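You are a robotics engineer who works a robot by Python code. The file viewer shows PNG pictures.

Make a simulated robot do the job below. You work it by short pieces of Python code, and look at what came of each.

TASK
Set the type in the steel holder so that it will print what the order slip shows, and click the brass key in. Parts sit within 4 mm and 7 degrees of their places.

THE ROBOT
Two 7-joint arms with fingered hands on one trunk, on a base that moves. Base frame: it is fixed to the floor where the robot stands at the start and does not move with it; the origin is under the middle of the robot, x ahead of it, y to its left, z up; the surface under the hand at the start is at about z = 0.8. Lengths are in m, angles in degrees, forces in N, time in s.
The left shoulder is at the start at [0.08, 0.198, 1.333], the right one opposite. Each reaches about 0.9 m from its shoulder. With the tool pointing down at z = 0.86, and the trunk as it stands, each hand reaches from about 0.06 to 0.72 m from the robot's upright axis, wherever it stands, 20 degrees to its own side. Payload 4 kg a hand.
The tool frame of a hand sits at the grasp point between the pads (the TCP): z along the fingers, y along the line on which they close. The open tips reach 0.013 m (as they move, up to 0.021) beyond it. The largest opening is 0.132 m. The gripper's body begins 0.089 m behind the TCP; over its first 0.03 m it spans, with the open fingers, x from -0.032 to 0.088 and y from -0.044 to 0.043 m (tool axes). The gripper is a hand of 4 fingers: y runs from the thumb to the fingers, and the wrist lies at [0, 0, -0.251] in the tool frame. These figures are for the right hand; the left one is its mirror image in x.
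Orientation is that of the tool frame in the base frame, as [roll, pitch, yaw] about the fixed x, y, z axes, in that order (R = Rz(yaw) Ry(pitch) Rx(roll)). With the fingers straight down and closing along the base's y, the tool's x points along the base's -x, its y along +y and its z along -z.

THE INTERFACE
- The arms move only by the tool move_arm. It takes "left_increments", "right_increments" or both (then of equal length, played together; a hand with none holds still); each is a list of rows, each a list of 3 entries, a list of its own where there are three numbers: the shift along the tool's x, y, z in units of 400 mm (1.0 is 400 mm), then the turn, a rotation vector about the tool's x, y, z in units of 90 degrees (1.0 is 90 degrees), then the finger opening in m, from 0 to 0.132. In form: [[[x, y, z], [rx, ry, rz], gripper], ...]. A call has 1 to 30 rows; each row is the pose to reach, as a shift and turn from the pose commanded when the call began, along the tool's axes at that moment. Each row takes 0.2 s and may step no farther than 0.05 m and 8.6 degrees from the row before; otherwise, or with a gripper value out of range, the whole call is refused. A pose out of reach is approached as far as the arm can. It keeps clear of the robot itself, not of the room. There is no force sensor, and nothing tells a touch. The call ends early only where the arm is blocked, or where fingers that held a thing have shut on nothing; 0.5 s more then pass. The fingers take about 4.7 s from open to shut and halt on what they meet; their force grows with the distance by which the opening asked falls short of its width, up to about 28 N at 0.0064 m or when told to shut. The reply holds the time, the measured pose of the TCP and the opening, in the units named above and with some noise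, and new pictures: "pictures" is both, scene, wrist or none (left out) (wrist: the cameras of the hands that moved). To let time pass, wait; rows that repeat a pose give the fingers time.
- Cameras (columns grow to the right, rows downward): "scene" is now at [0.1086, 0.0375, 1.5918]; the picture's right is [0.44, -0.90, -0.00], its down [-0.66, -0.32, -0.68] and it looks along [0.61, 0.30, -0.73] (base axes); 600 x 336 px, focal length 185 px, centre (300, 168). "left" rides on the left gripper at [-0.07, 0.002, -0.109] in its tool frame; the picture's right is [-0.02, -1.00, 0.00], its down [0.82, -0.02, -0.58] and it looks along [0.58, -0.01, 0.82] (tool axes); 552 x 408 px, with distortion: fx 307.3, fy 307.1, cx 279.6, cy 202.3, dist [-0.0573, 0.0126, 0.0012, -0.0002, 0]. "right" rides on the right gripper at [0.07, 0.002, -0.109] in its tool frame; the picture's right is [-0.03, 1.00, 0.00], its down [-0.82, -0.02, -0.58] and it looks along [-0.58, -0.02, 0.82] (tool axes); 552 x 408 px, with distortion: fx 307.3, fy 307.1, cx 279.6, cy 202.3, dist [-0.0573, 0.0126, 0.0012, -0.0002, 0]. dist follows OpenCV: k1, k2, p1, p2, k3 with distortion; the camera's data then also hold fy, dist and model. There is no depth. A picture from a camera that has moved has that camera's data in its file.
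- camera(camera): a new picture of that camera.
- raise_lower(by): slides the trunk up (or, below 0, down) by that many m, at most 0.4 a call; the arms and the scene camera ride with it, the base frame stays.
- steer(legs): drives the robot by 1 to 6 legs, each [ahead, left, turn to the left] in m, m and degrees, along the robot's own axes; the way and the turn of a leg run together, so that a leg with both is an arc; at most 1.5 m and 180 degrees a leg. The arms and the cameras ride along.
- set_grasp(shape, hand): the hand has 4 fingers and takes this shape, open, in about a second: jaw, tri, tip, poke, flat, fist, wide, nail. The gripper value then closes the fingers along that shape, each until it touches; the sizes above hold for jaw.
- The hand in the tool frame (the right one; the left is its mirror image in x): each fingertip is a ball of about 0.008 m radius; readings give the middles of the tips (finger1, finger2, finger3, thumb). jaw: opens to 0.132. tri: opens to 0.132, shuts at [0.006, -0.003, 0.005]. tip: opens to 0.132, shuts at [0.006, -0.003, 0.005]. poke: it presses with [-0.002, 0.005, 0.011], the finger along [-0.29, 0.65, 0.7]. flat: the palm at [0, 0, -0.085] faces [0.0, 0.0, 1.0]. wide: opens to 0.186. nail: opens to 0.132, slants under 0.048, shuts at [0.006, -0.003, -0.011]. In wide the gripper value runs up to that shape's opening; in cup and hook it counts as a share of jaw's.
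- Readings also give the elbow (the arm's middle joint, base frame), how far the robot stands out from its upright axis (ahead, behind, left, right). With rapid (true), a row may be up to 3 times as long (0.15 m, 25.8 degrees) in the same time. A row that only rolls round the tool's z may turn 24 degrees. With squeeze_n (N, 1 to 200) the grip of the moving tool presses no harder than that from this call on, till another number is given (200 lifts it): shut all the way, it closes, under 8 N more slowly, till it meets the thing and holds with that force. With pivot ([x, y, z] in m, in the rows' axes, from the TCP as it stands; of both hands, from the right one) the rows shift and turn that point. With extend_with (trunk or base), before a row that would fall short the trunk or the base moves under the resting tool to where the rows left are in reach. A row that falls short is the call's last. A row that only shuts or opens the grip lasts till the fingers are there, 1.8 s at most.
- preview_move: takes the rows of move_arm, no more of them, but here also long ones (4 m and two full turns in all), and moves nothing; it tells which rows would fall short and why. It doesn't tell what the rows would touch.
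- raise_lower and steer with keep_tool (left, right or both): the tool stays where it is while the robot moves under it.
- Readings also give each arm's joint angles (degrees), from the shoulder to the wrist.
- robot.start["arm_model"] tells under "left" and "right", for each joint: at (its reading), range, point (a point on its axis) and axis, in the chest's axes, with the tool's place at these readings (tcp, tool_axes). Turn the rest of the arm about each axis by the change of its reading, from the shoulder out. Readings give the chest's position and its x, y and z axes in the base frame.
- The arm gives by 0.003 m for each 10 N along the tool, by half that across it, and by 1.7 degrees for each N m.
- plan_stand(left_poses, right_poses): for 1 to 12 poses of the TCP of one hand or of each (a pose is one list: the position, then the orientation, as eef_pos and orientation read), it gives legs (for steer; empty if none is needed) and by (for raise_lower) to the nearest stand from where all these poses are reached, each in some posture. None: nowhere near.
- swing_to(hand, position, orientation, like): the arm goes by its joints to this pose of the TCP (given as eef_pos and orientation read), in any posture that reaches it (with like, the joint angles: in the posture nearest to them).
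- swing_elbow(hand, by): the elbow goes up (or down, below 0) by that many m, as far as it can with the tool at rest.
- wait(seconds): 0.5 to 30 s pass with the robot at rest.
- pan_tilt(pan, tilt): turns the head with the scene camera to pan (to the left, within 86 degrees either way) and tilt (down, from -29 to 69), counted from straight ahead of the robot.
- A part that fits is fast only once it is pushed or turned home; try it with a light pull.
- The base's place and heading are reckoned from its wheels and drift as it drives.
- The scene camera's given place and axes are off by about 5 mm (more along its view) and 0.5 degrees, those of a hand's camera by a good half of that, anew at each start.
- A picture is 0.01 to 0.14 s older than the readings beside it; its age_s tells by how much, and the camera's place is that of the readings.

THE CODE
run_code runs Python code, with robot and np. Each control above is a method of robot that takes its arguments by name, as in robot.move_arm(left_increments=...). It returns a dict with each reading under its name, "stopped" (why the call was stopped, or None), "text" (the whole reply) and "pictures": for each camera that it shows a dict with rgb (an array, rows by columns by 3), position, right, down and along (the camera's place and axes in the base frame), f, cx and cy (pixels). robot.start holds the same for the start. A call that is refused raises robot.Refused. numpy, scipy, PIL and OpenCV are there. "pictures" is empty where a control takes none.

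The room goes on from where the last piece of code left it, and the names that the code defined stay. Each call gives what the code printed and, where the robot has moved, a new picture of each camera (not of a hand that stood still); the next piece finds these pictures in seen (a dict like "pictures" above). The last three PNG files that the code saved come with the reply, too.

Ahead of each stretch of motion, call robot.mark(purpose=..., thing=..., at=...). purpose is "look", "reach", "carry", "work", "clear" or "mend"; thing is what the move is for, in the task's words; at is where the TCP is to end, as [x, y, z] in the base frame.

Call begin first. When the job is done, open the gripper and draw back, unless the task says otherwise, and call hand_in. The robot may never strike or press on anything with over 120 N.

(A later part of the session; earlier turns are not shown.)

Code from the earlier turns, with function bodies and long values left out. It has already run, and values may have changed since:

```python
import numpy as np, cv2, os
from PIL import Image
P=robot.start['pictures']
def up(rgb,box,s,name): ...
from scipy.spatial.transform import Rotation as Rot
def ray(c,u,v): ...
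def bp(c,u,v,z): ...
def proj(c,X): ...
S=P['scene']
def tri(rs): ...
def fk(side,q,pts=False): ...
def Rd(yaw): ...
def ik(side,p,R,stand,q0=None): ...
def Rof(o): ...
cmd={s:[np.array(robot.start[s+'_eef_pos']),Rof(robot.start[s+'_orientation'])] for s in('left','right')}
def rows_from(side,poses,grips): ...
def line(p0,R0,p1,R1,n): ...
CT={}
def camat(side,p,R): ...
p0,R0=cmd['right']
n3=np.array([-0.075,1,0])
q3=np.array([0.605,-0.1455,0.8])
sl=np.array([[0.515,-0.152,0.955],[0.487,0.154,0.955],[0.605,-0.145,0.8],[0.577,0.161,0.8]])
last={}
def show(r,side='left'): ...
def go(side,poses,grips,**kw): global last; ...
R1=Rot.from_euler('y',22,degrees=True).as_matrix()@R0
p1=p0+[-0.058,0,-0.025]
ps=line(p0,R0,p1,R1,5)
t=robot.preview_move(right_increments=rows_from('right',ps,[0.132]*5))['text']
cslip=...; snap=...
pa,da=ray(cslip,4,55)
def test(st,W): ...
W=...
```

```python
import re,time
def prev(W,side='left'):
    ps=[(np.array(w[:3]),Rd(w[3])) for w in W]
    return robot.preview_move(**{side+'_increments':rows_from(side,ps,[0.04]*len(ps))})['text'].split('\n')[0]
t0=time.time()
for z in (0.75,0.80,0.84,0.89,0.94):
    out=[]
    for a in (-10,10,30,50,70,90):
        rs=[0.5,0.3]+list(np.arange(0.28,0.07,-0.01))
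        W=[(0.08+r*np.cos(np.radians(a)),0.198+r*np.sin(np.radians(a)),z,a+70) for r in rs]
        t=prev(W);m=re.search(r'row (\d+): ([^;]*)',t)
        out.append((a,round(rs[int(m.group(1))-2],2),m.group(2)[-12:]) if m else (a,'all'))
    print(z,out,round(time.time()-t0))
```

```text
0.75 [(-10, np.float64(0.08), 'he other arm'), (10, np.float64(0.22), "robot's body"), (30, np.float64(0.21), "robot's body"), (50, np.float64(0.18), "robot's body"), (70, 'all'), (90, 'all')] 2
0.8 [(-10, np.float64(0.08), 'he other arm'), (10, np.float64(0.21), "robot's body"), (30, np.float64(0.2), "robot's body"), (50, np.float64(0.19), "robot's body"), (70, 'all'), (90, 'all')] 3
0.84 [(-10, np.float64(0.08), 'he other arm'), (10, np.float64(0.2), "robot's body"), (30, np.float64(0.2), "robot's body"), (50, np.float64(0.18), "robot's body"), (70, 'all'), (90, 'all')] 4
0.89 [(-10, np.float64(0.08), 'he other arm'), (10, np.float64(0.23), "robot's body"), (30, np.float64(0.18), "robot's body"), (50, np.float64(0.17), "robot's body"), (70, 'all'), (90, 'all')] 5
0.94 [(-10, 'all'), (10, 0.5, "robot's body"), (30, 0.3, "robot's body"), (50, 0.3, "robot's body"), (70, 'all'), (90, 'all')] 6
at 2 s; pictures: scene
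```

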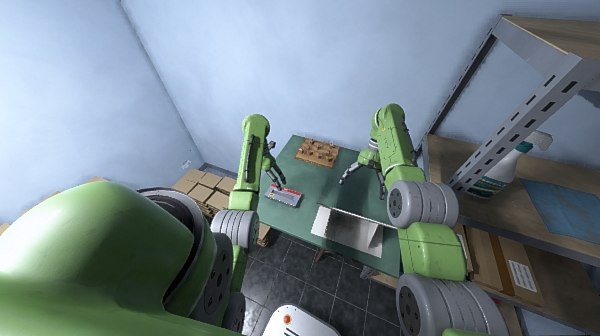

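```python
for z in (0.80,0.84,0.90,0.92):
    out=[]
    for a in (55,60,64,68,72,80,104):
        rs=[0.5,0.3]+[round(x,2) for x in np.arange(0.28,0.07,-0.01)]
        Wq=[(0.08+r*np.cos(np.radians(a)),0.198+r*np.sin(np.radians(a)),z,a+70) for r in rs]
        t=prev(Wq);m=re.search(r'row (\d+): ([^;]*)',t)
        out.append((a,float(rs[int(m.group(1))-1]),m.group(2)[-20:]) if m else (a,t[:10]))
    print(z,out)
for sx,sy in [(0.43,0.26),(0.43,0.24),(0.42,0.26),(0.41,0.26)]:
  for h in (-50,-55,-60):
    b=np.array([sx,sy])-Rot.from_euler('z',h,degrees=True).apply([0.08,0.198,0])[:2]
    print(sx,sy,h,b,test((b[0],b[1],h,0),W)[:150])
```

```text
0.8 [(55, 0.16, "eet the robot's body"), (60, 0.13, "eet the robot's body"), (64, 0.1, "eet the robot's body"), (68, 'every row '), (72, 'every row '), (80, 'every row '), (104, 'every row ')]
0.84 [(55, 0.16, "eet the robot's body"), (60, 0.13, "eet the robot's body"), (64, 0.1, "eet the robot's body"), (68, 'every row '), (72, 'every row '), (80, 'every row '), (104, 'every row ')]
0.9 [(55, 0.14, "eet the robot's body"), (60, 0.12, "eet the robot's body"), (64, 0.09, "eet the robot's body"), (68, 'every row '), (72, 'every row '), (80, 'every row '), (104, 'every row ')]
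0.92 [(55, 0.14, "eet the robot's body"), (60, 0.12, "eet the robot's body"), (64, 0.09, "eet the robot's body"), (68, 'every row '), (72, 'every row '), (80, 'every row '), (104, 'every row ')]
0.43 0.26 -50 [0.2269 0.194 ] left hand would fall short: row 1, 2, 3, 4, 5, 6, 7, 8, 9, 10, 11, 12, 13, 14, 15, 16, 17, 18, 19, 20, 21, 22, 23 (row 1: joint 3, 6 at its end (1 is 
0.43 0.26 -55 [0.2219 0.212 ] left hand would fall short: row 1, 2, 3, 4, 5, 6, 7, 8, 9, 10, 11, 12, 13, 14, 15, 16, 17, 18, 19, 20, 21, 22, 23 (row 1: joint 3, 6 at its end (1 is 
0.43 0.26 -60 [0.2185 0.2303] left hand would fall short: row 1, 2, 3, 4, 5, 6, 7, 8, 9, 10, 11, 12, 13, 14, 15, 16, 17, 18, 19, 20, 21, 22, 23 (row 1: joint 3, 6 at its end (1 is 
0.43 0.24 -50 [0.2269 0.174 ] left hand would fall short: row 1, 2, 3, 4, 5, 6, 7, 8, 9, 10, 11, 12, 13, 14, 15, 16, 17, 18, 19, 20, 21, 22, 23 (row 1: joint 3, 6 at its end (1 is 
0.43 0.24 -55 [0.2219 0.192 ] left hand would fall short: row 1, 2, 3, 4, 5, 6, 7, 8, 9, 10, 11, 12, 13, 14, 15, 16, 17, 18, 19, 20, 21, 22, 23 (row 1: joint 3, 6 at its end (1 is 
0.43 0.24 -60 [0.2185 0.2103] left hand would fall short: row 1, 2, 3, 4, 5, 6, 7, 8, 9, 10, 11, 12, 13, 14, 15, 16, 17, 18, 19, 20, 21, 22, 23 (row 1: joint 3, 6 at its end (1 is 
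0.42 0.26 -50 [0.2169 0.194 ] left hand would fall short: row 1, 2, 3, 4, 5, 6, 7, 8, 9, 10, 11, 12, 13, 14, 15, 16, 17, 18, 19, 20, 21, 22, 23 (row 1: joint 3, 6 at its end (1 is 
0.42 0.26 -55 [0.2119 0.212 ] left hand would fall short: row 1, 2, 3, 4, 5, 6, 7, 8, 9, 10, 11, 12, 13, 14, 15, 16, 17, 18, 19, 20, 21, 22, 23 (row 1: joint 3, 6 at its end (1 is 
0.42 0.26 -60 [0.2085 0.2303] left hand would fall short: row 1, 2, 3, 4, 5, 6, 7, 8, 9, 10, 11, 12, 13, 14, 15, 16, 17, 18, 19, 20, 21, 22, 23 (row 1: joint 3, 6 at its end (1 is 
0.41 0.26 -50 [0.2069 0.194 ] left hand would fall short: row 1, 2, 3, 4, 5, 6, 7, 8, 9, 10, 11, 12, 13, 14, 15, 16, 17, 18, 19, 20, 21, 22, 23 (row 1: joint 3, 6 at its end (1 is 
0.41 0.26 -55 [0.2019 0.212 ] left hand would fall short: row 1, 2, 3, 4, 5, 6, 7, 8, 9, 10, 11, 12, 13, 14, 15, 16, 17, 18, 19, 20, 21, 22, 23 (row 1: joint 3, 6 at its end (1 is 
0.41 0.26 -60 [0.1985 0.2303] left hand would fall short: row 1, 2, 3, 4, 5, 6, 7, 8, 9, 10, 11, 12, 13, 14, 15, 16, 17, 18, 19, 20, 21, 22, 23 (row 1: joint 3, 6 at its end (1 is
at 2 s; pictures: scene
```

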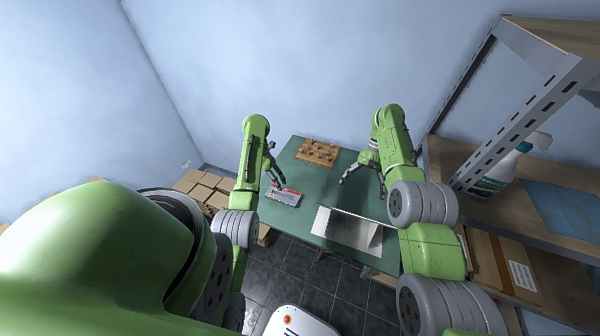

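```python
L0=P['left']
print('legs',bp(L0,114,78,0),bp(L0,163,215,0),[bp(L0,55,103,z) for z in (0.4,0.5,0.6,0.7,0.8)])
print('box',[bp(L0,112,70,z) for z in (0,0.1,0.2,0.3)],[bp(S,240+145/7,220+135/7,z) for z in (0,0.1,0.2)],'pile',bp(L0,178,247,0),'litter',bp(L0,200,172,0))
print('slot',bp(S,255+205/12,130+735/12,0.83),bp(S,255+470/12,130+825/12,0.83))
W=[(0.93,0.26,0.95,93),(1.005,0.255,0.9,93),(1.005,0.255,0.835,93),(0.992,0.382,0.835,93),(0.9,0.3,0.9,93),(0.56,0.28,0.90,93),(0.56,0.28,0.83,93),(0.555,0.33,0.83,93),(0.555,0.33,0.90,93),(0.55,0.395,0.90,93),(0.55,0.395,0.83,93)]
for sx,sy,h in [(0.42,0.25,-53),(0.425,0.25,-53),(0.43,0.26,-53),(0.43,0.24,-53)]:
    b=np.array([sx,sy])-Rot.from_euler('z',h,degrees=True).apply([0.08,0.198,0])[:2]
    print(sx,sy,h,b,test((b[0],b[1],h,0),W)[:250])
p0,R0=cmd['right']
R1=Rot.from_euler('y',-20,degrees=True).as_matrix()@Rd(180);p1=np.array([0.40,-0.19,1.03])
psR=line(p0,R0,p1,R1,11)
psR=[(p+[0,0,0.025*np.sin(np.pi*np.linalg.norm(p-p0)/np.linalg.norm(p1-p0))],R) for p,R in psR]
print(robot.preview_move(right_increments=rows_from('right',psR,[0.132]*11))['text'])
print(np.array([p for p,R in psR]))
```

```text
legs [0.2802 0.9508 0.    ] [-0.3293  0.8905  0.    ] [array([0.3171, 0.9041, 0.4   ]), array([0.3489, 0.8298, 0.5   ]), array([0.3807, 0.7555, 0.6   ]), array([0.4125, 0.6812, 0.7   ]), array([0.4443, 0.6069, 0.8   ])]
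box [array([0.3073, 0.9507, 0.    ]), array([0.3286, 0.8988, 0.1   ]), array([0.3499, 0.8469, 0.2   ]), array([0.3712, 0.7951, 0.3   ])] [array([0.535 , 0.6214, 0.    ]), array([0.5082, 0.5847, 0.1   ]), array([0.4814, 0.548 , 0.2   ])] pile [-0.5306  0.8545  0.    ] litter [-0.0971  0.6893  0.    ]
slot [0.541  0.4028 0.83  ] [0.5496 0.2825 0.83  ]
0.42 0.25 -53 [0.2137 0.1947] every row is in reach
0.425 0.25 -53 [0.2187 0.1947] every row is in reach
0.43 0.26 -53 [0.2237 0.2047] every row is in reach
0.43 0.24 -53 [0.2237 0.1847] every row is in reach
right hand would fall short: row 5, 6, 7, 8, 9, 10, 11 (row 5: joint 3, 6 at its end (1 is at the shoulder); short by 0.014 m and 2.0 degrees; another posture of the arm reaches the last pose; with extend_with the robot looks for a place from which the rows are in reach)
right fingertips at the last pose, as now bent (base frame): [[0.383, -0.117, 1.019], [0.417, -0.117, 1.031], [0.417, -0.265, 1.031], [0.383, -0.265, 1.019]]
[[ 0.573   0.0054  1.0491]
 [ 0.5626 -0.0064  1.0526]
 [ 0.5461 -0.025   1.0577]
 [ 0.525  -0.0489  1.0625]
 [ 0.5009 -0.0761  1.0646]
 [ 0.4757 -0.1045  1.0621]
 [ 0.4516 -0.1317  1.0551]
 [ 0.4305 -0.1556  1.046 ]
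 [ 0.414  -0.1742  1.0376]
 [ 0.4036 -0.186   1.032 ]
 [ 0.4    -0.19    1.03  ]]
at 2 s; pictures: scene
```

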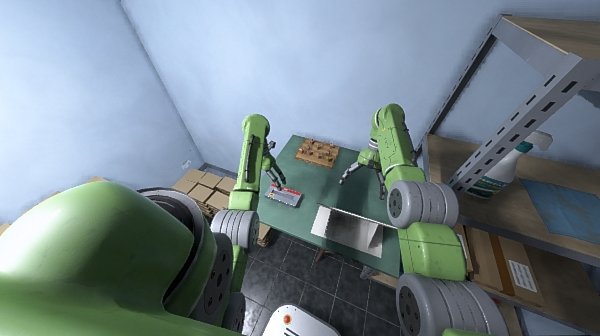

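```python
p0,R0=cmd['right']
R1=Rot.from_euler('y',-35,degrees=True).as_matrix()@Rd(180);p1=np.array([0.42,-0.19,1.055])
psR=line(p0,R0,p1,R1,11)
t=robot.preview_move(right_increments=rows_from('right',psR,[0.132]*11))['text'];print(t)
if t.startswith('every'):
    robot.mark(purpose='clear',thing='order slip',at=p1.tolist())
    r=go('right',psR,0.132)
    if not r['stopped']:
        h=-52;b=np.array([0.423,0.255])-Rot.from_euler('z',h,degrees=True).apply([0.08,0.198,0])[:2]
        leg=Rot.from_euler('z',-h/2,degrees=True).apply([b[0]+0.002,b[1],0])[:2]/np.sinc(h/2/180)
        print(b,leg)
        robot.mark(purpose='reach',thing='type',at=[0.80,0.05,1.009])
        r=robot.steer(legs=[[float(leg[0]),float(leg[1]),h]]);print(r['text'])
```

```text
every row is in reach
right fingertips at the last pose, as now bent (base frame): [[0.406, -0.117, 1.041], [0.436, -0.117, 1.061], [0.436, -0.265, 1.061], [0.406, -0.265, 1.04]]
t 5.7 stopped None right [ 0.4191 -0.1917  1.0539] [-179.8, 34.8, -179.8] gap 0.1316 q [-1.7, -50.0, 65.5, 119.2, 135.8, 124.1, 47.7]
[0.2177 0.1961] [0.1154 0.2822]
t: 8.7
left_eef_pos: [0.8007, 0.0446, 1.0094]
left_orientation: [179.9, -0.1, 128.0]
left_finger_gap: 0.1319
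left_shape: jaw
left_fingertips: [[-0.0177, 0.0738, 0.0053], [0.0185, 0.0741, 0.0052], [0.0186, -0.0735, 0.0048], [-0.0182, -0.0734, 0.0054]]
left_joint angles: [23.4, -12.5, 91.4, 35.0, 62.5, -150.8, 129.1]
left_elbow: [0.5423, 0.1881, 1.1699]
right_eef_pos: [0.3245, -0.2542, 1.0559]
right_orientation: [-179.9, 35.1, 128.2]
right_finger_gap: 0.1316
right_shape: jaw
right_fingertips: [[0.0179, 0.0746, 0.0055], [-0.0179, 0.0739, 0.005], [-0.0186, -0.0745, 0.0042], [0.0172, -0.074, 0.0047]]
right_joint angles: [-1.7, -50.1, 65.5, 119.3, 135.8, 124.1, 47.8]
right_elbow: [0.0794, 0.0483, 1.0701]
trunk travel left (down, up): [-0.741, 0.099]
robot x, y, heading: [0.221, 0.1884, -51.9]
stands out: [0.569, 0.275, 0.451, 0.275]
chest position: [0.2182, 0.1924, 1.3316]
chest axes: [[0.6161, -0.7877, -0.0004], [0.7877, 0.6161, 0.0007], [-0.0003, -0.0007, 1.0]]
head pan, tilt: [25.8, 46.9]
at 9 s; pictures: scene, right, left
```

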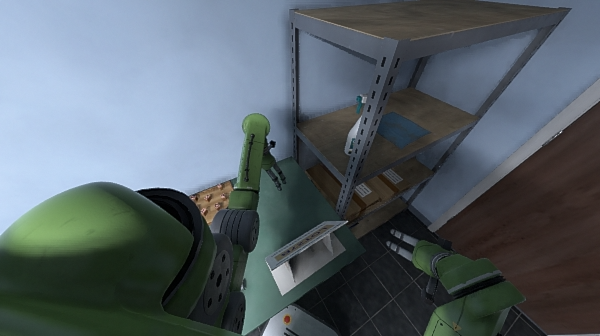

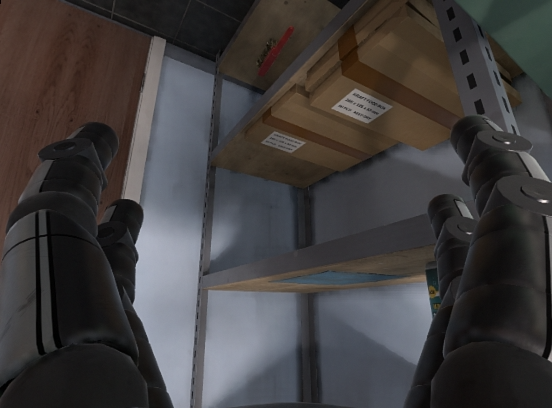

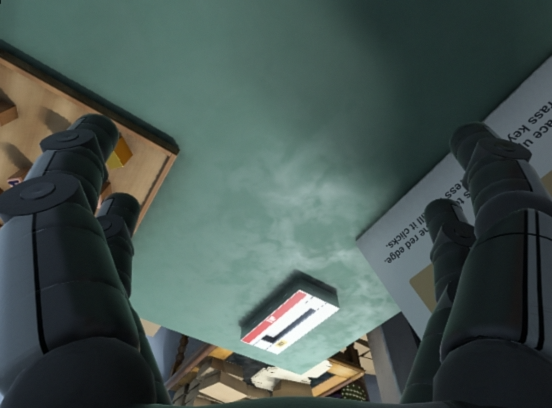

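```python
c0=snap('left')
def meas(side='left',n=8):
    rs=[robot.camera(camera=side) for i in range(n)]
    return rs
rr=robot.camera(camera='left');print(rr.keys())
def pose_from_cam(c,side='left'):
    a=CT[side];Mc=np.c_[c['right'],c['down'],c['along']];Mt=np.c_[a[1],a[2],a[3]]
    R=Rot.from_matrix(Mc@Mt.T).as_matrix();return c['position']-R@a[0],R
cmd['left']=list(pose_from_cam(c0));print(cmd['left'][0],Rot.from_matrix(cmd['left'][1]).as_euler('xyz',degrees=True))
p0,R0=cmd['left'];p1=np.array([0.94,0.25,0.925])
robot.mark(purpose='reach',thing='type',at=p1.tolist())
r=go('left',line(p0,R0,p1,Rd(92),10),0.132)
c1=snap('left');up(c1['rgb'],(100,30,460,330),4,'a.png')
up(c0['rgb'],(220,260,360,370),8,'b.png')
```

```text
dict_keys(['stopped', 'text', 'taken', 'pictures'])
[0.7994 0.0463 1.0096] [-179.9961   -0.0467  128.1545]
t 11.6 stopped None left [0.9428 0.2506 0.9253] [-179.7, 0.0, 91.7] gap 0.1319 q [51.8, 16.8, 47.2, 42.0, 50.3, -134.7, 52.2]
at 12 s; pictures: scene, left, a.png, b.png
```

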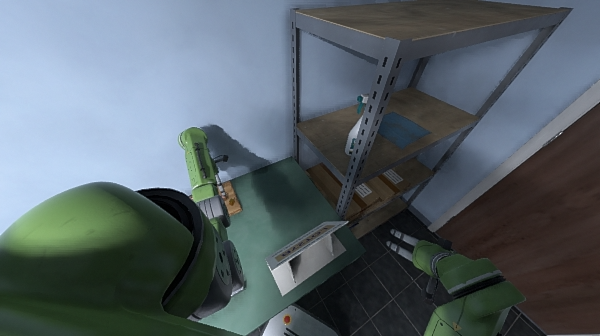

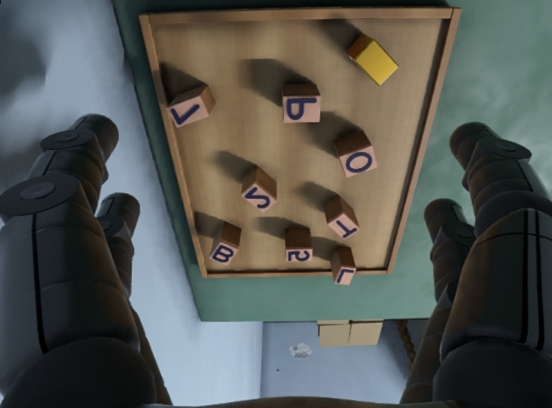

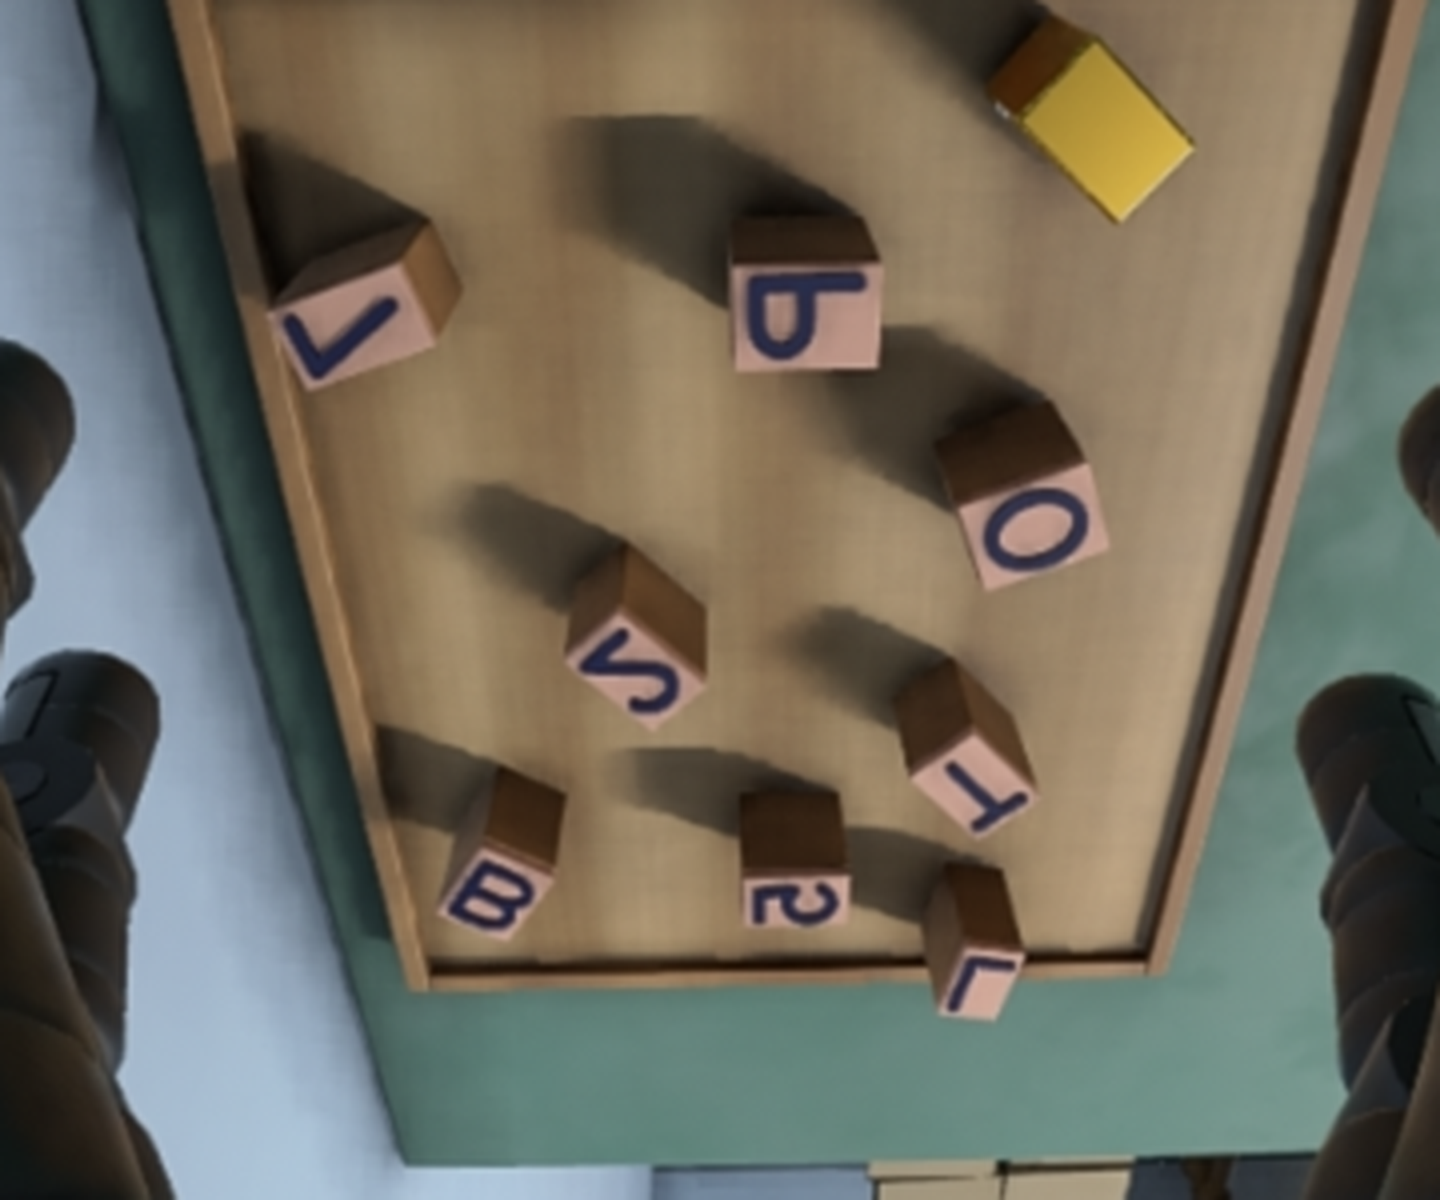

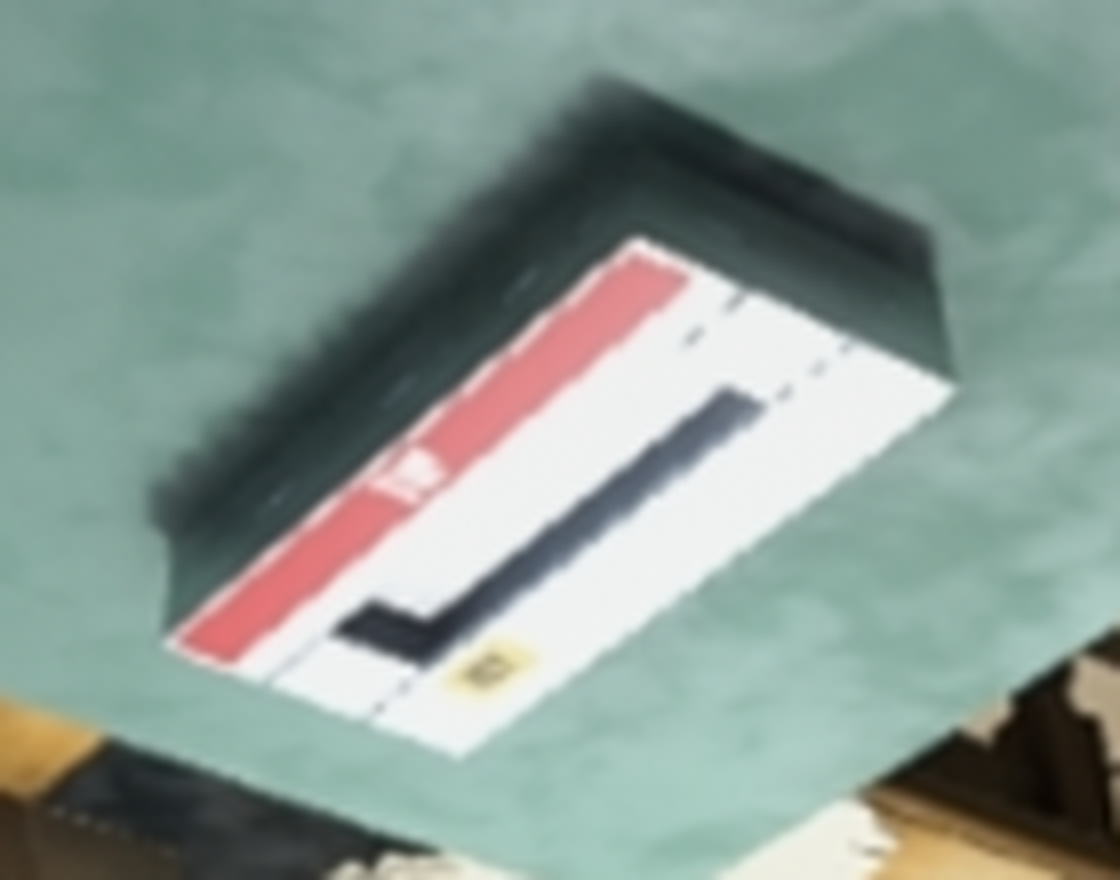

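```python
def rect(c,z,x0,x1,y0,y1,res=0.0002,name=None,grid=0.01,gain=1):
    xs=np.arange(x1,x0,-res);ys=np.arange(y1,y0,-res)
    X,Y=np.meshgrid(xs,ys,indexing='ij')
    uv=proj(c,np.c_[X.ravel(),Y.ravel(),np.full(X.size,z)]).astype(np.float32).reshape(len(xs),len(ys),2)
    im=cv2.remap(c['rgb'],uv[...,0],uv[...,1],cv2.INTER_CUBIC)
    if name:
        o=np.clip(im.astype(float)*gain,0,255).astype(np.uint8)
        for x in np.arange(np.ceil(x0/grid)*grid,x1,grid):
            i=int(round((x1-x)/res));cv2.line(o,(0,i),(12,i),(255,255,0),1);cv2.putText(o,'%.3f'%x,(14,i+4),0,0.4,(255,255,0),1)
        for y in np.arange(np.ceil(y0/grid)*grid,y1,grid):
            j=int(round((y1-y)/res));cv2.line(o,(j,0),(j,12),(255,255,0),1);cv2.putText(o,'%.2f'%y,(j-15,24),0,0.4,(255,255,0),1)
        Image.fromarray(o).save(name)
    return im,xs,ys
rect(c1,0.842,0.84,1.05,0.18,0.44,name='a.png')
def z4(u,v): return 100+(u+.5)/4-.5,30+(v+.5)/4-.5
print('tray corner',tri([ray(c1,461,9),ray(c0,178,153)]))
print('table corner',bp(c1,*z4(405,1163),0.8), bp(c1,*z4(78,0),0.8))
up(c0['rgb'],(0,40,200,240),5,'b.png')
up(c1['rgb'],(330,0,480,110),8,'c.png')
```

```text
tray corner (array([0.8347, 0.1787, 0.8149]), [0.0017, 0.0017])
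table corner [1.029 0.536 0.8  ] [1.0549 0.2053 0.8   ]
at 12 s; pictures: a.png, b.png, c.png
```

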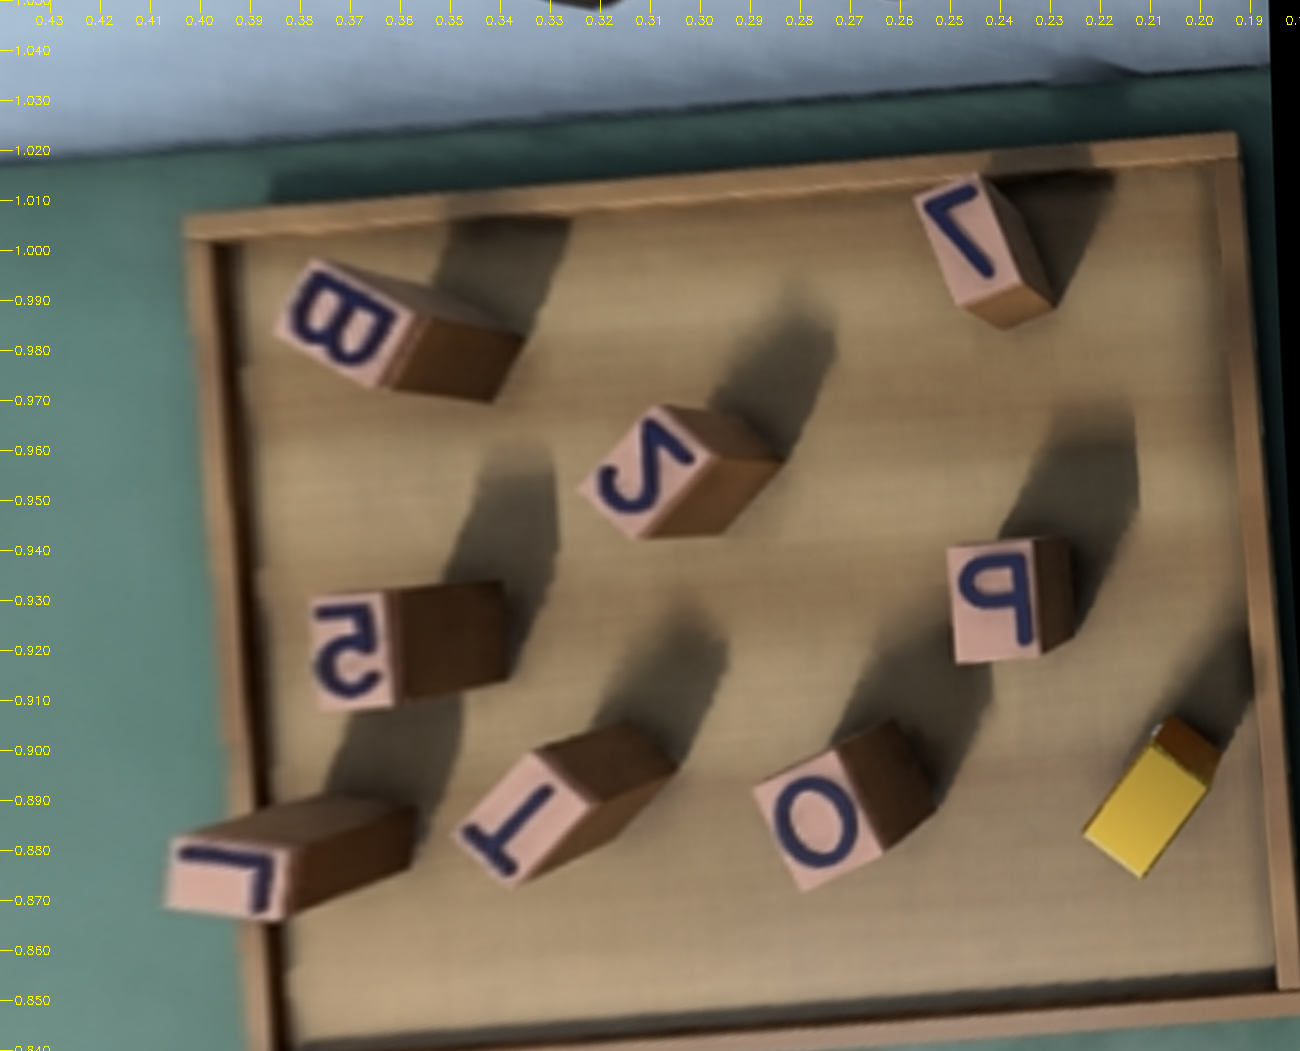

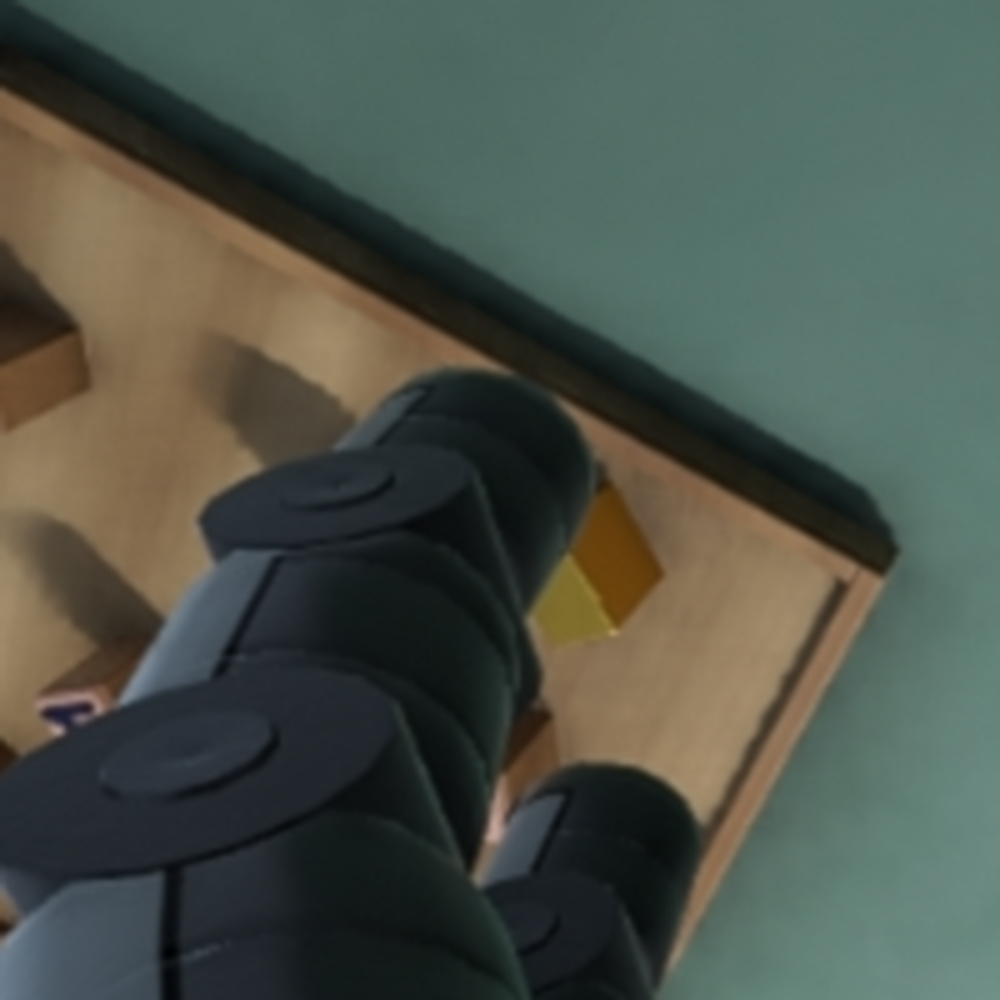

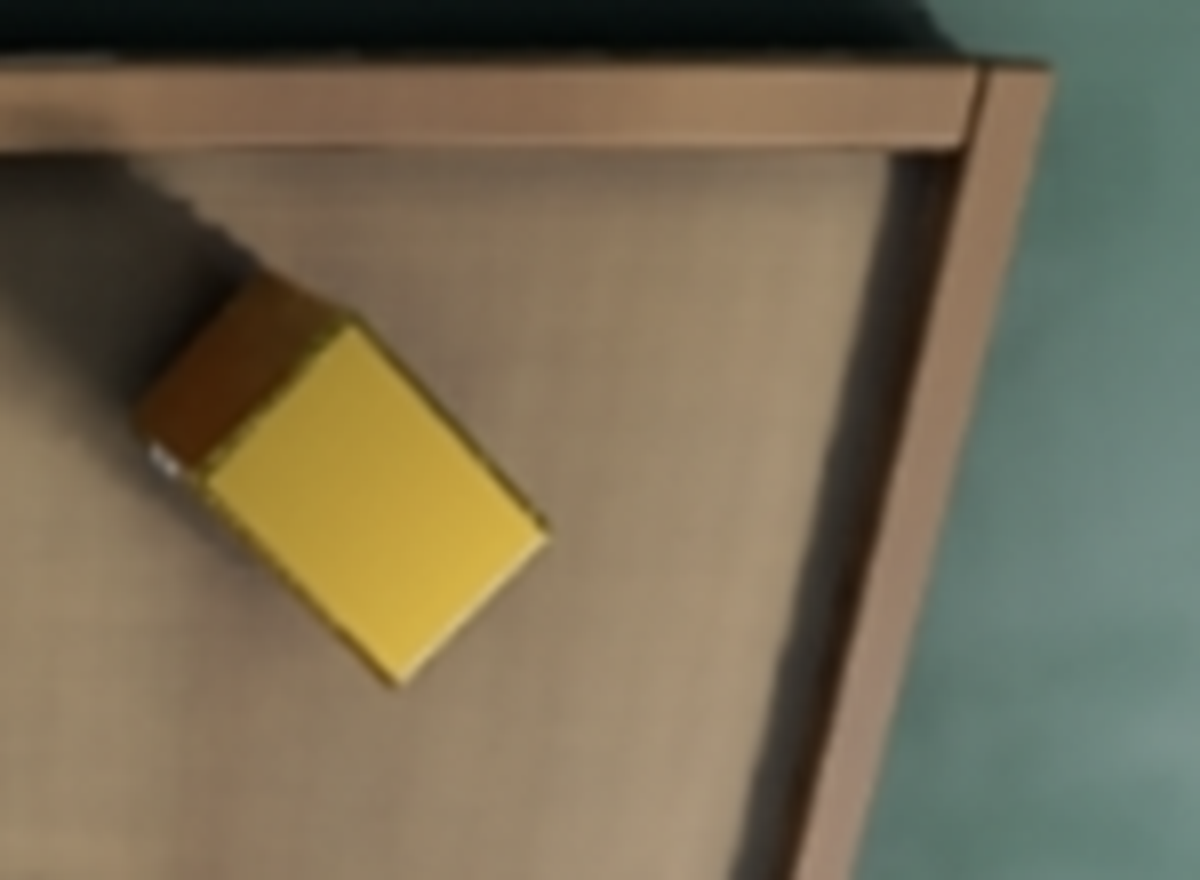

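```python
up(S['rgb'],(165,140,255,200),12,'a.png')
up(c1['rgb'],(180,300,420,408),5,'b.png')
S1=snap('scene')
up(S1['rgb'],(160,100,330,240),7,'c.png')
print('socket',tri([ray(S,186,164),ray(c1,301,350)]))
print([bp(S,160+u/4,150+v/4,0) for u,v in [(192,70),(300,105)]])
for v in (325,400):
    p,d=ray(c1,262,v);print(p,d[:2]/d[1])
for u,v in [(120,0),(200,155)]:
    p,d=ray(S,u,v);print(p,d[:2]/d[1])
```

```text
socket (array([0.7654, 1.6145, 0.2542]), [0.0155, 0.0155])
[array([0.9763, 1.6605, 0.    ]), array([1.0071, 1.2864, 0.    ])]
[0.9482 0.179  1.0347] [0.0038 1.    ]
[0.9482 0.179  1.0347] [-0.0058  1.    ]
[0.1086 0.0375 1.5918] [0.5393 1.    ]
[0.1086 0.0375 1.5918] [0.5265 1.    ]
at 12 s; pictures: a.png, b.png, c.png
```

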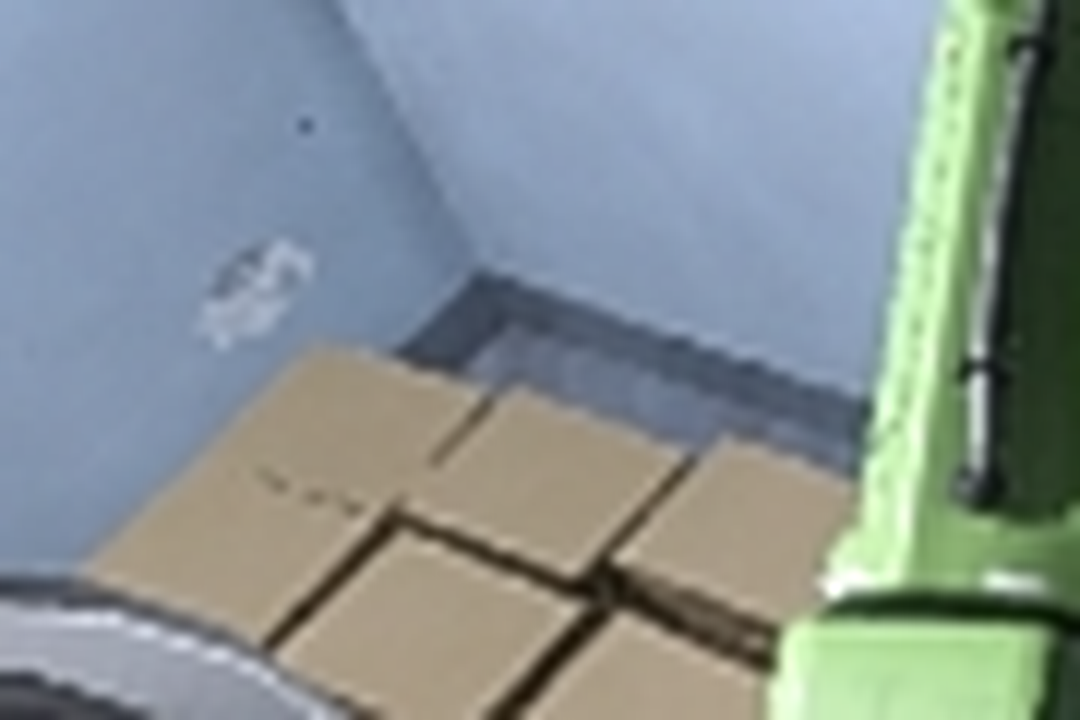

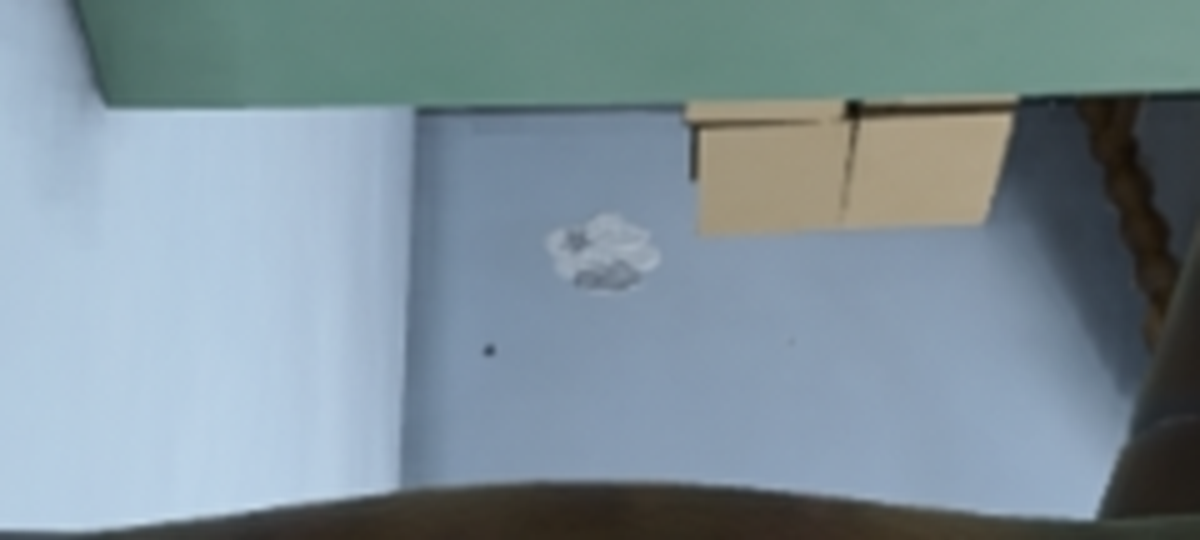

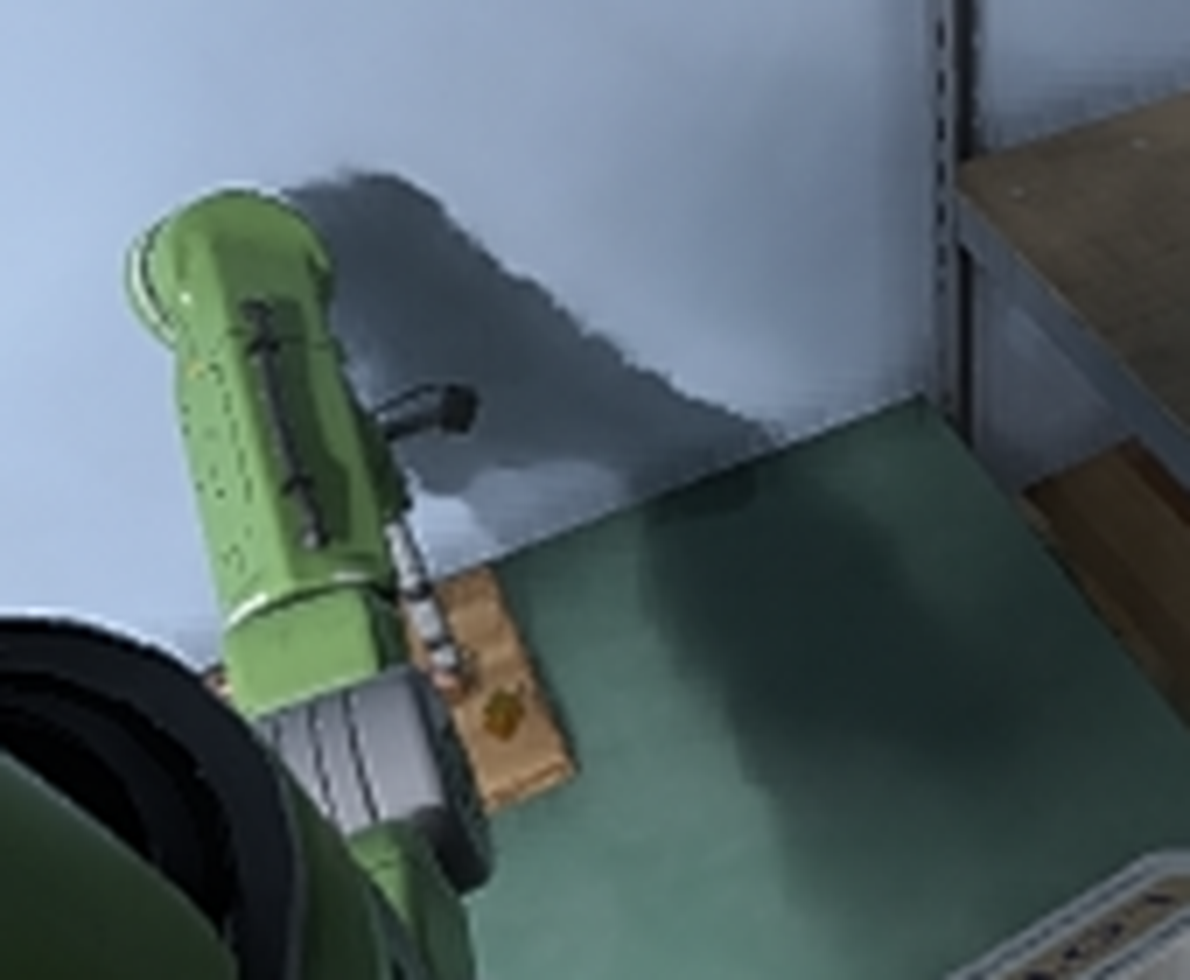

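```python
robot.mark(purpose='reach',thing='type L',at=[0.874,0.394,0.838])
r=robot.set_grasp(shape='tip',hand='left');print(r['text'])
```

```text
t: 12.5
left_eef_pos: [0.9428, 0.2504, 0.9253]
left_orientation: [-179.7, 0.0, 91.7]
left_finger_gap: 0.1319
left_shape: tip
left_fingertips: [[-0.0177, 0.0738, 0.0053], [0.0185, 0.0741, 0.0052], [0.0186, -0.0735, 0.0048], [-0.0182, -0.0734, 0.0054]]
left_joint angles: [51.8, 16.8, 47.2, 41.9, 50.3, -134.7, 52.2]
left_elbow: [0.6377, 0.2518, 1.1275]
right_eef_pos: [0.3275, -0.2539, 1.0539]
right_orientation: [-179.9, 34.9, 128.3]
right_finger_gap: 0.1316
right_shape: jaw
right_fingertips: [[0.0179, 0.0746, 0.0055], [-0.0179, 0.0739, 0.005], [-0.0186, -0.0745, 0.0042], [0.0172, -0.074, 0.0047]]
right_joint angles: [-1.6, -50.0, 65.5, 119.3, 135.8, 124.1, 47.7]
right_elbow: [0.0813, 0.0482, 1.0702]
trunk travel left (down, up): [-0.741, 0.099]
robot x, y, heading: [0.2211, 0.1884, -51.9]
stands out: [0.486, 0.275, 0.687, 0.275]
chest position: [0.2217, 0.1928, 1.3317]
chest axes: [[0.6162, -0.7876, -0.0012], [0.7876, 0.6162, -0.0012], [0.0017, -0.0002, 1.0]]
head pan, tilt: [25.8, 46.9]
at 13 s; pictures: scene
```

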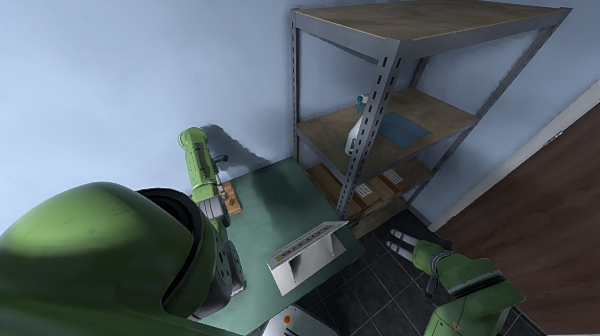

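```python
def timed(path,vmax=0.04,wmax=8.2,ramp=2.0,slow=None):
    # path: function s in [0,1] -> (p,R); returns evenly timed poses with eased ends
    ss=np.linspace(0,1,401);ps=[path(s) for s in ss];c=[0]
    for (a,A),(b,B) in zip(ps[:-1],ps[1:]):
        v=vmax if slow is None else slow(a)
        c.append(c[-1]+max(np.linalg.norm(b-a)/v,np.degrees(Rot.from_matrix(A.T@B).magnitude())/wmax,1e-9))
    T=c[-1];n=max(int(np.ceil(T+ramp)),2);rp=min(ramp,n/2)
    tt=np.linspace(0,n,n*50+1);vel=np.minimum(1,np.minimum(tt,n-tt)/rp);cum=np.r_[0,np.cumsum((vel[1:]+vel[:-1])/2)];cum*=T/cum[-1]
    return [path(float(np.interp(cum[50*i],c,ss))) for i in range(1,n+1)]
def straight(p1,R1,**kw):
    p0,R0=cmd['left'];rv=Rot.from_matrix(R0.T@R1).as_rotvec();p1=np.array(p1,float)
    return timed(lambda s:(p0+(p1-p0)*s,R0@Rot.from_rotvec(rv*s).as_matrix()),**kw)
def pv(ps,g=0.04): return robot.preview_move(left_increments=rows_from('left',ps,[g]*len(ps)))['text'].split('\n')[0]
def mv(ps,g,purpose,thing,**kw):
    t=pv(ps)
    if not t.startswith('every'): raise RuntimeError(t)
    robot.mark(purpose=purpose,thing=thing,at=ps[-1][0].tolist())
    return go('left',ps,g,**kw)
r=mv(straight([0.872,0.394,0.885],Rd(174)),0.042,'reach','type L')
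print(r['left_fingertips'])
c2=snap('left');up(c2['rgb'],(0,0,552,408),2,'a.png')
```

```text
t 15.3 stopped None left [0.8738 0.3944 0.8851] [-179.7, 0.2, 173.9] gap 0.0422 q [69.6, 0.4, 60.1, 41.2, 45.5, -127.2, 111.5]
[[-0.0181, 0.0278, 0.0051], [0.0178, 0.0289, 0.0048], [0.0177, -0.0289, 0.005], [-0.0177, -0.029, 0.0055]]
at 15 s; pictures: scene, left, a.png
```

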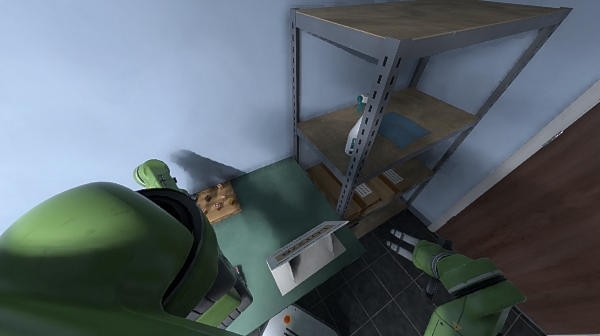

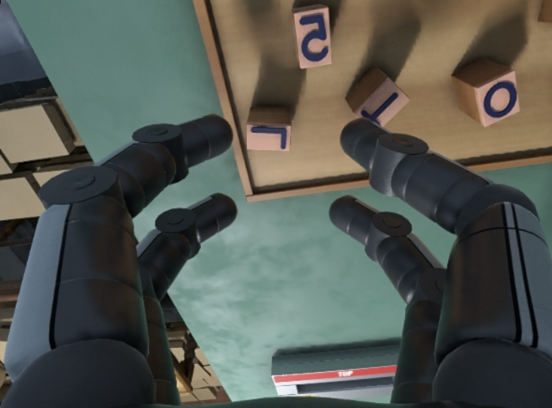

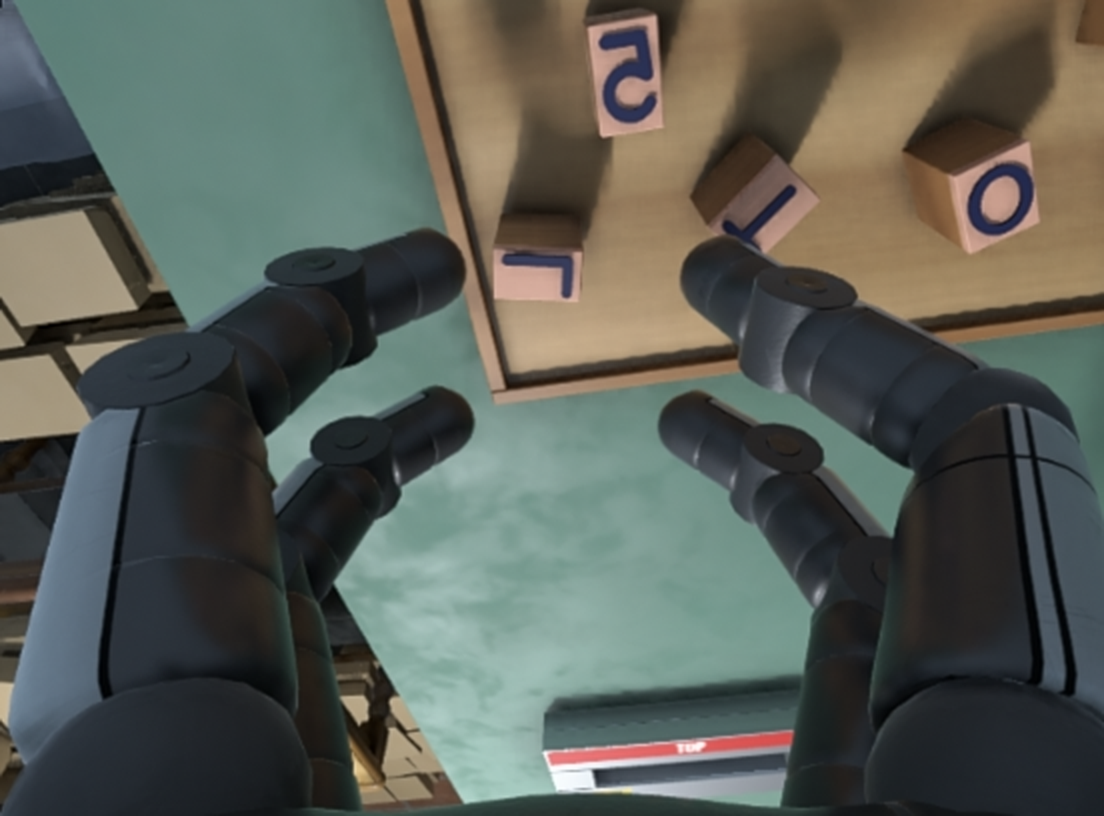

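```python
from scipy.ndimage import map_coordinates,gaussian_filter1d
cal=np.zeros(6)
def cc(c,k=None):
    k=cal if k is None else k
    p,R=pose_from_cam(c);a=CT['left'];dR=Rot.from_rotvec(k[3:]).as_matrix()
    o=dict(c);o.update(position=p+R@(a[0]+k[:3]),right=R@dR@a[1],down=R@dR@a[2],along=R@dR@a[3]);return o
def ctool(c,k=None):
    k=cal if k is None else k
    a=CT['left'];dR=Rot.from_rotvec(k[3:]).as_matrix()
    o=dict(c);o.update(position=a[0]+k[:3],right=dR@a[1],down=dR@a[2],along=dR@a[3]);return o
def edge(img,uv,nrm,rng=3,sign=-1,thr=3):
    t=np.arange(-rng-1,rng+1.01,0.1);pts=uv[None]+t[:,None]*nrm[None]
    if img.ndim==2:
        g=gaussian_filter1d(map_coordinates(img,[pts[:,1],pts[:,0]],order=1,mode='nearest'),5,order=1)*10;g=g*sign if sign else abs(g)
    else:
        g=np.sqrt(sum((gaussian_filter1d(map_coordinates(img[...,k],[pts[:,1],pts[:,0]],order=1,mode='nearest'),5,order=1)*10)**2 for k in range(3)))
    i=10+np.argmax(g[10:-10])
    if g[i]<thr or i in(10,len(t)-11): return None
    return pts[i]
def draw(c,box,s,name,lines=(),pts=(),gain=1,gamma=1):
    x0,y0,x1,y1=box
    im=np.array(Image.fromarray(c['rgb'][y0:y1,x0:x1]).resize(((x1-x0)*s,(y1-y0)*s),Image.BICUBIC))
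    im=np.clip(255*(im/255.)**gamma*gain,0,255).astype(np.uint8)
    f=lambda p:(int(round(((p[0]-x0+.5)*s-.5)*16)),int(round(((p[1]-y0+.5)*s-.5)*16)))
    for L,col in lines:
        for a,b in zip(L[:-1],L[1:]): cv2.line(im,f(a),f(b),col,1,cv2.LINE_AA,4)
    for p in pts: cv2.circle(im,f(p),24,(0,255,255),-1,cv2.LINE_AA,4)
    Image.fromarray(im).save(name)
def sph(c,X,r=0.008,n=48):
    d=X-c['position'];D=np.linalg.norm(d);d/=D;a=np.cross(c['down'],d);a/=np.linalg.norm(a);b=np.cross(d,a)
    th=np.linspace(0,2*np.pi,n+1);k=np.tan(np.arcsin(r/D))
    return proj(c,c['position']+d+k*(np.cos(th)[:,None]*a+np.sin(th)[:,None]*b))
tips1=np.array(robot.start['left_fingertips']);tips2=np.array(r['left_fingertips'])
draw(c2,(120,90,440,260),5,'a.png',[(sph(ctool(c2),X),(255,0,0)) for X in tips2],gamma=0.6)
draw(c1,(30,90,530,260),3,'b.png',[(sph(ctool(c1),X),(255,0,0)) for X in tips1],gamma=0.6)
a,_,_=rect(c1,0.842,0.85,0.95,0.25,0.42,res=0.00015);b,_,_=rect(c2,0.842,0.85,0.95,0.25,0.42,res=0.00015)
Image.fromarray((a//2+b//2)).save('c.png')
```

```text
at 15 s; pictures: a.png, b.png, c.png
```

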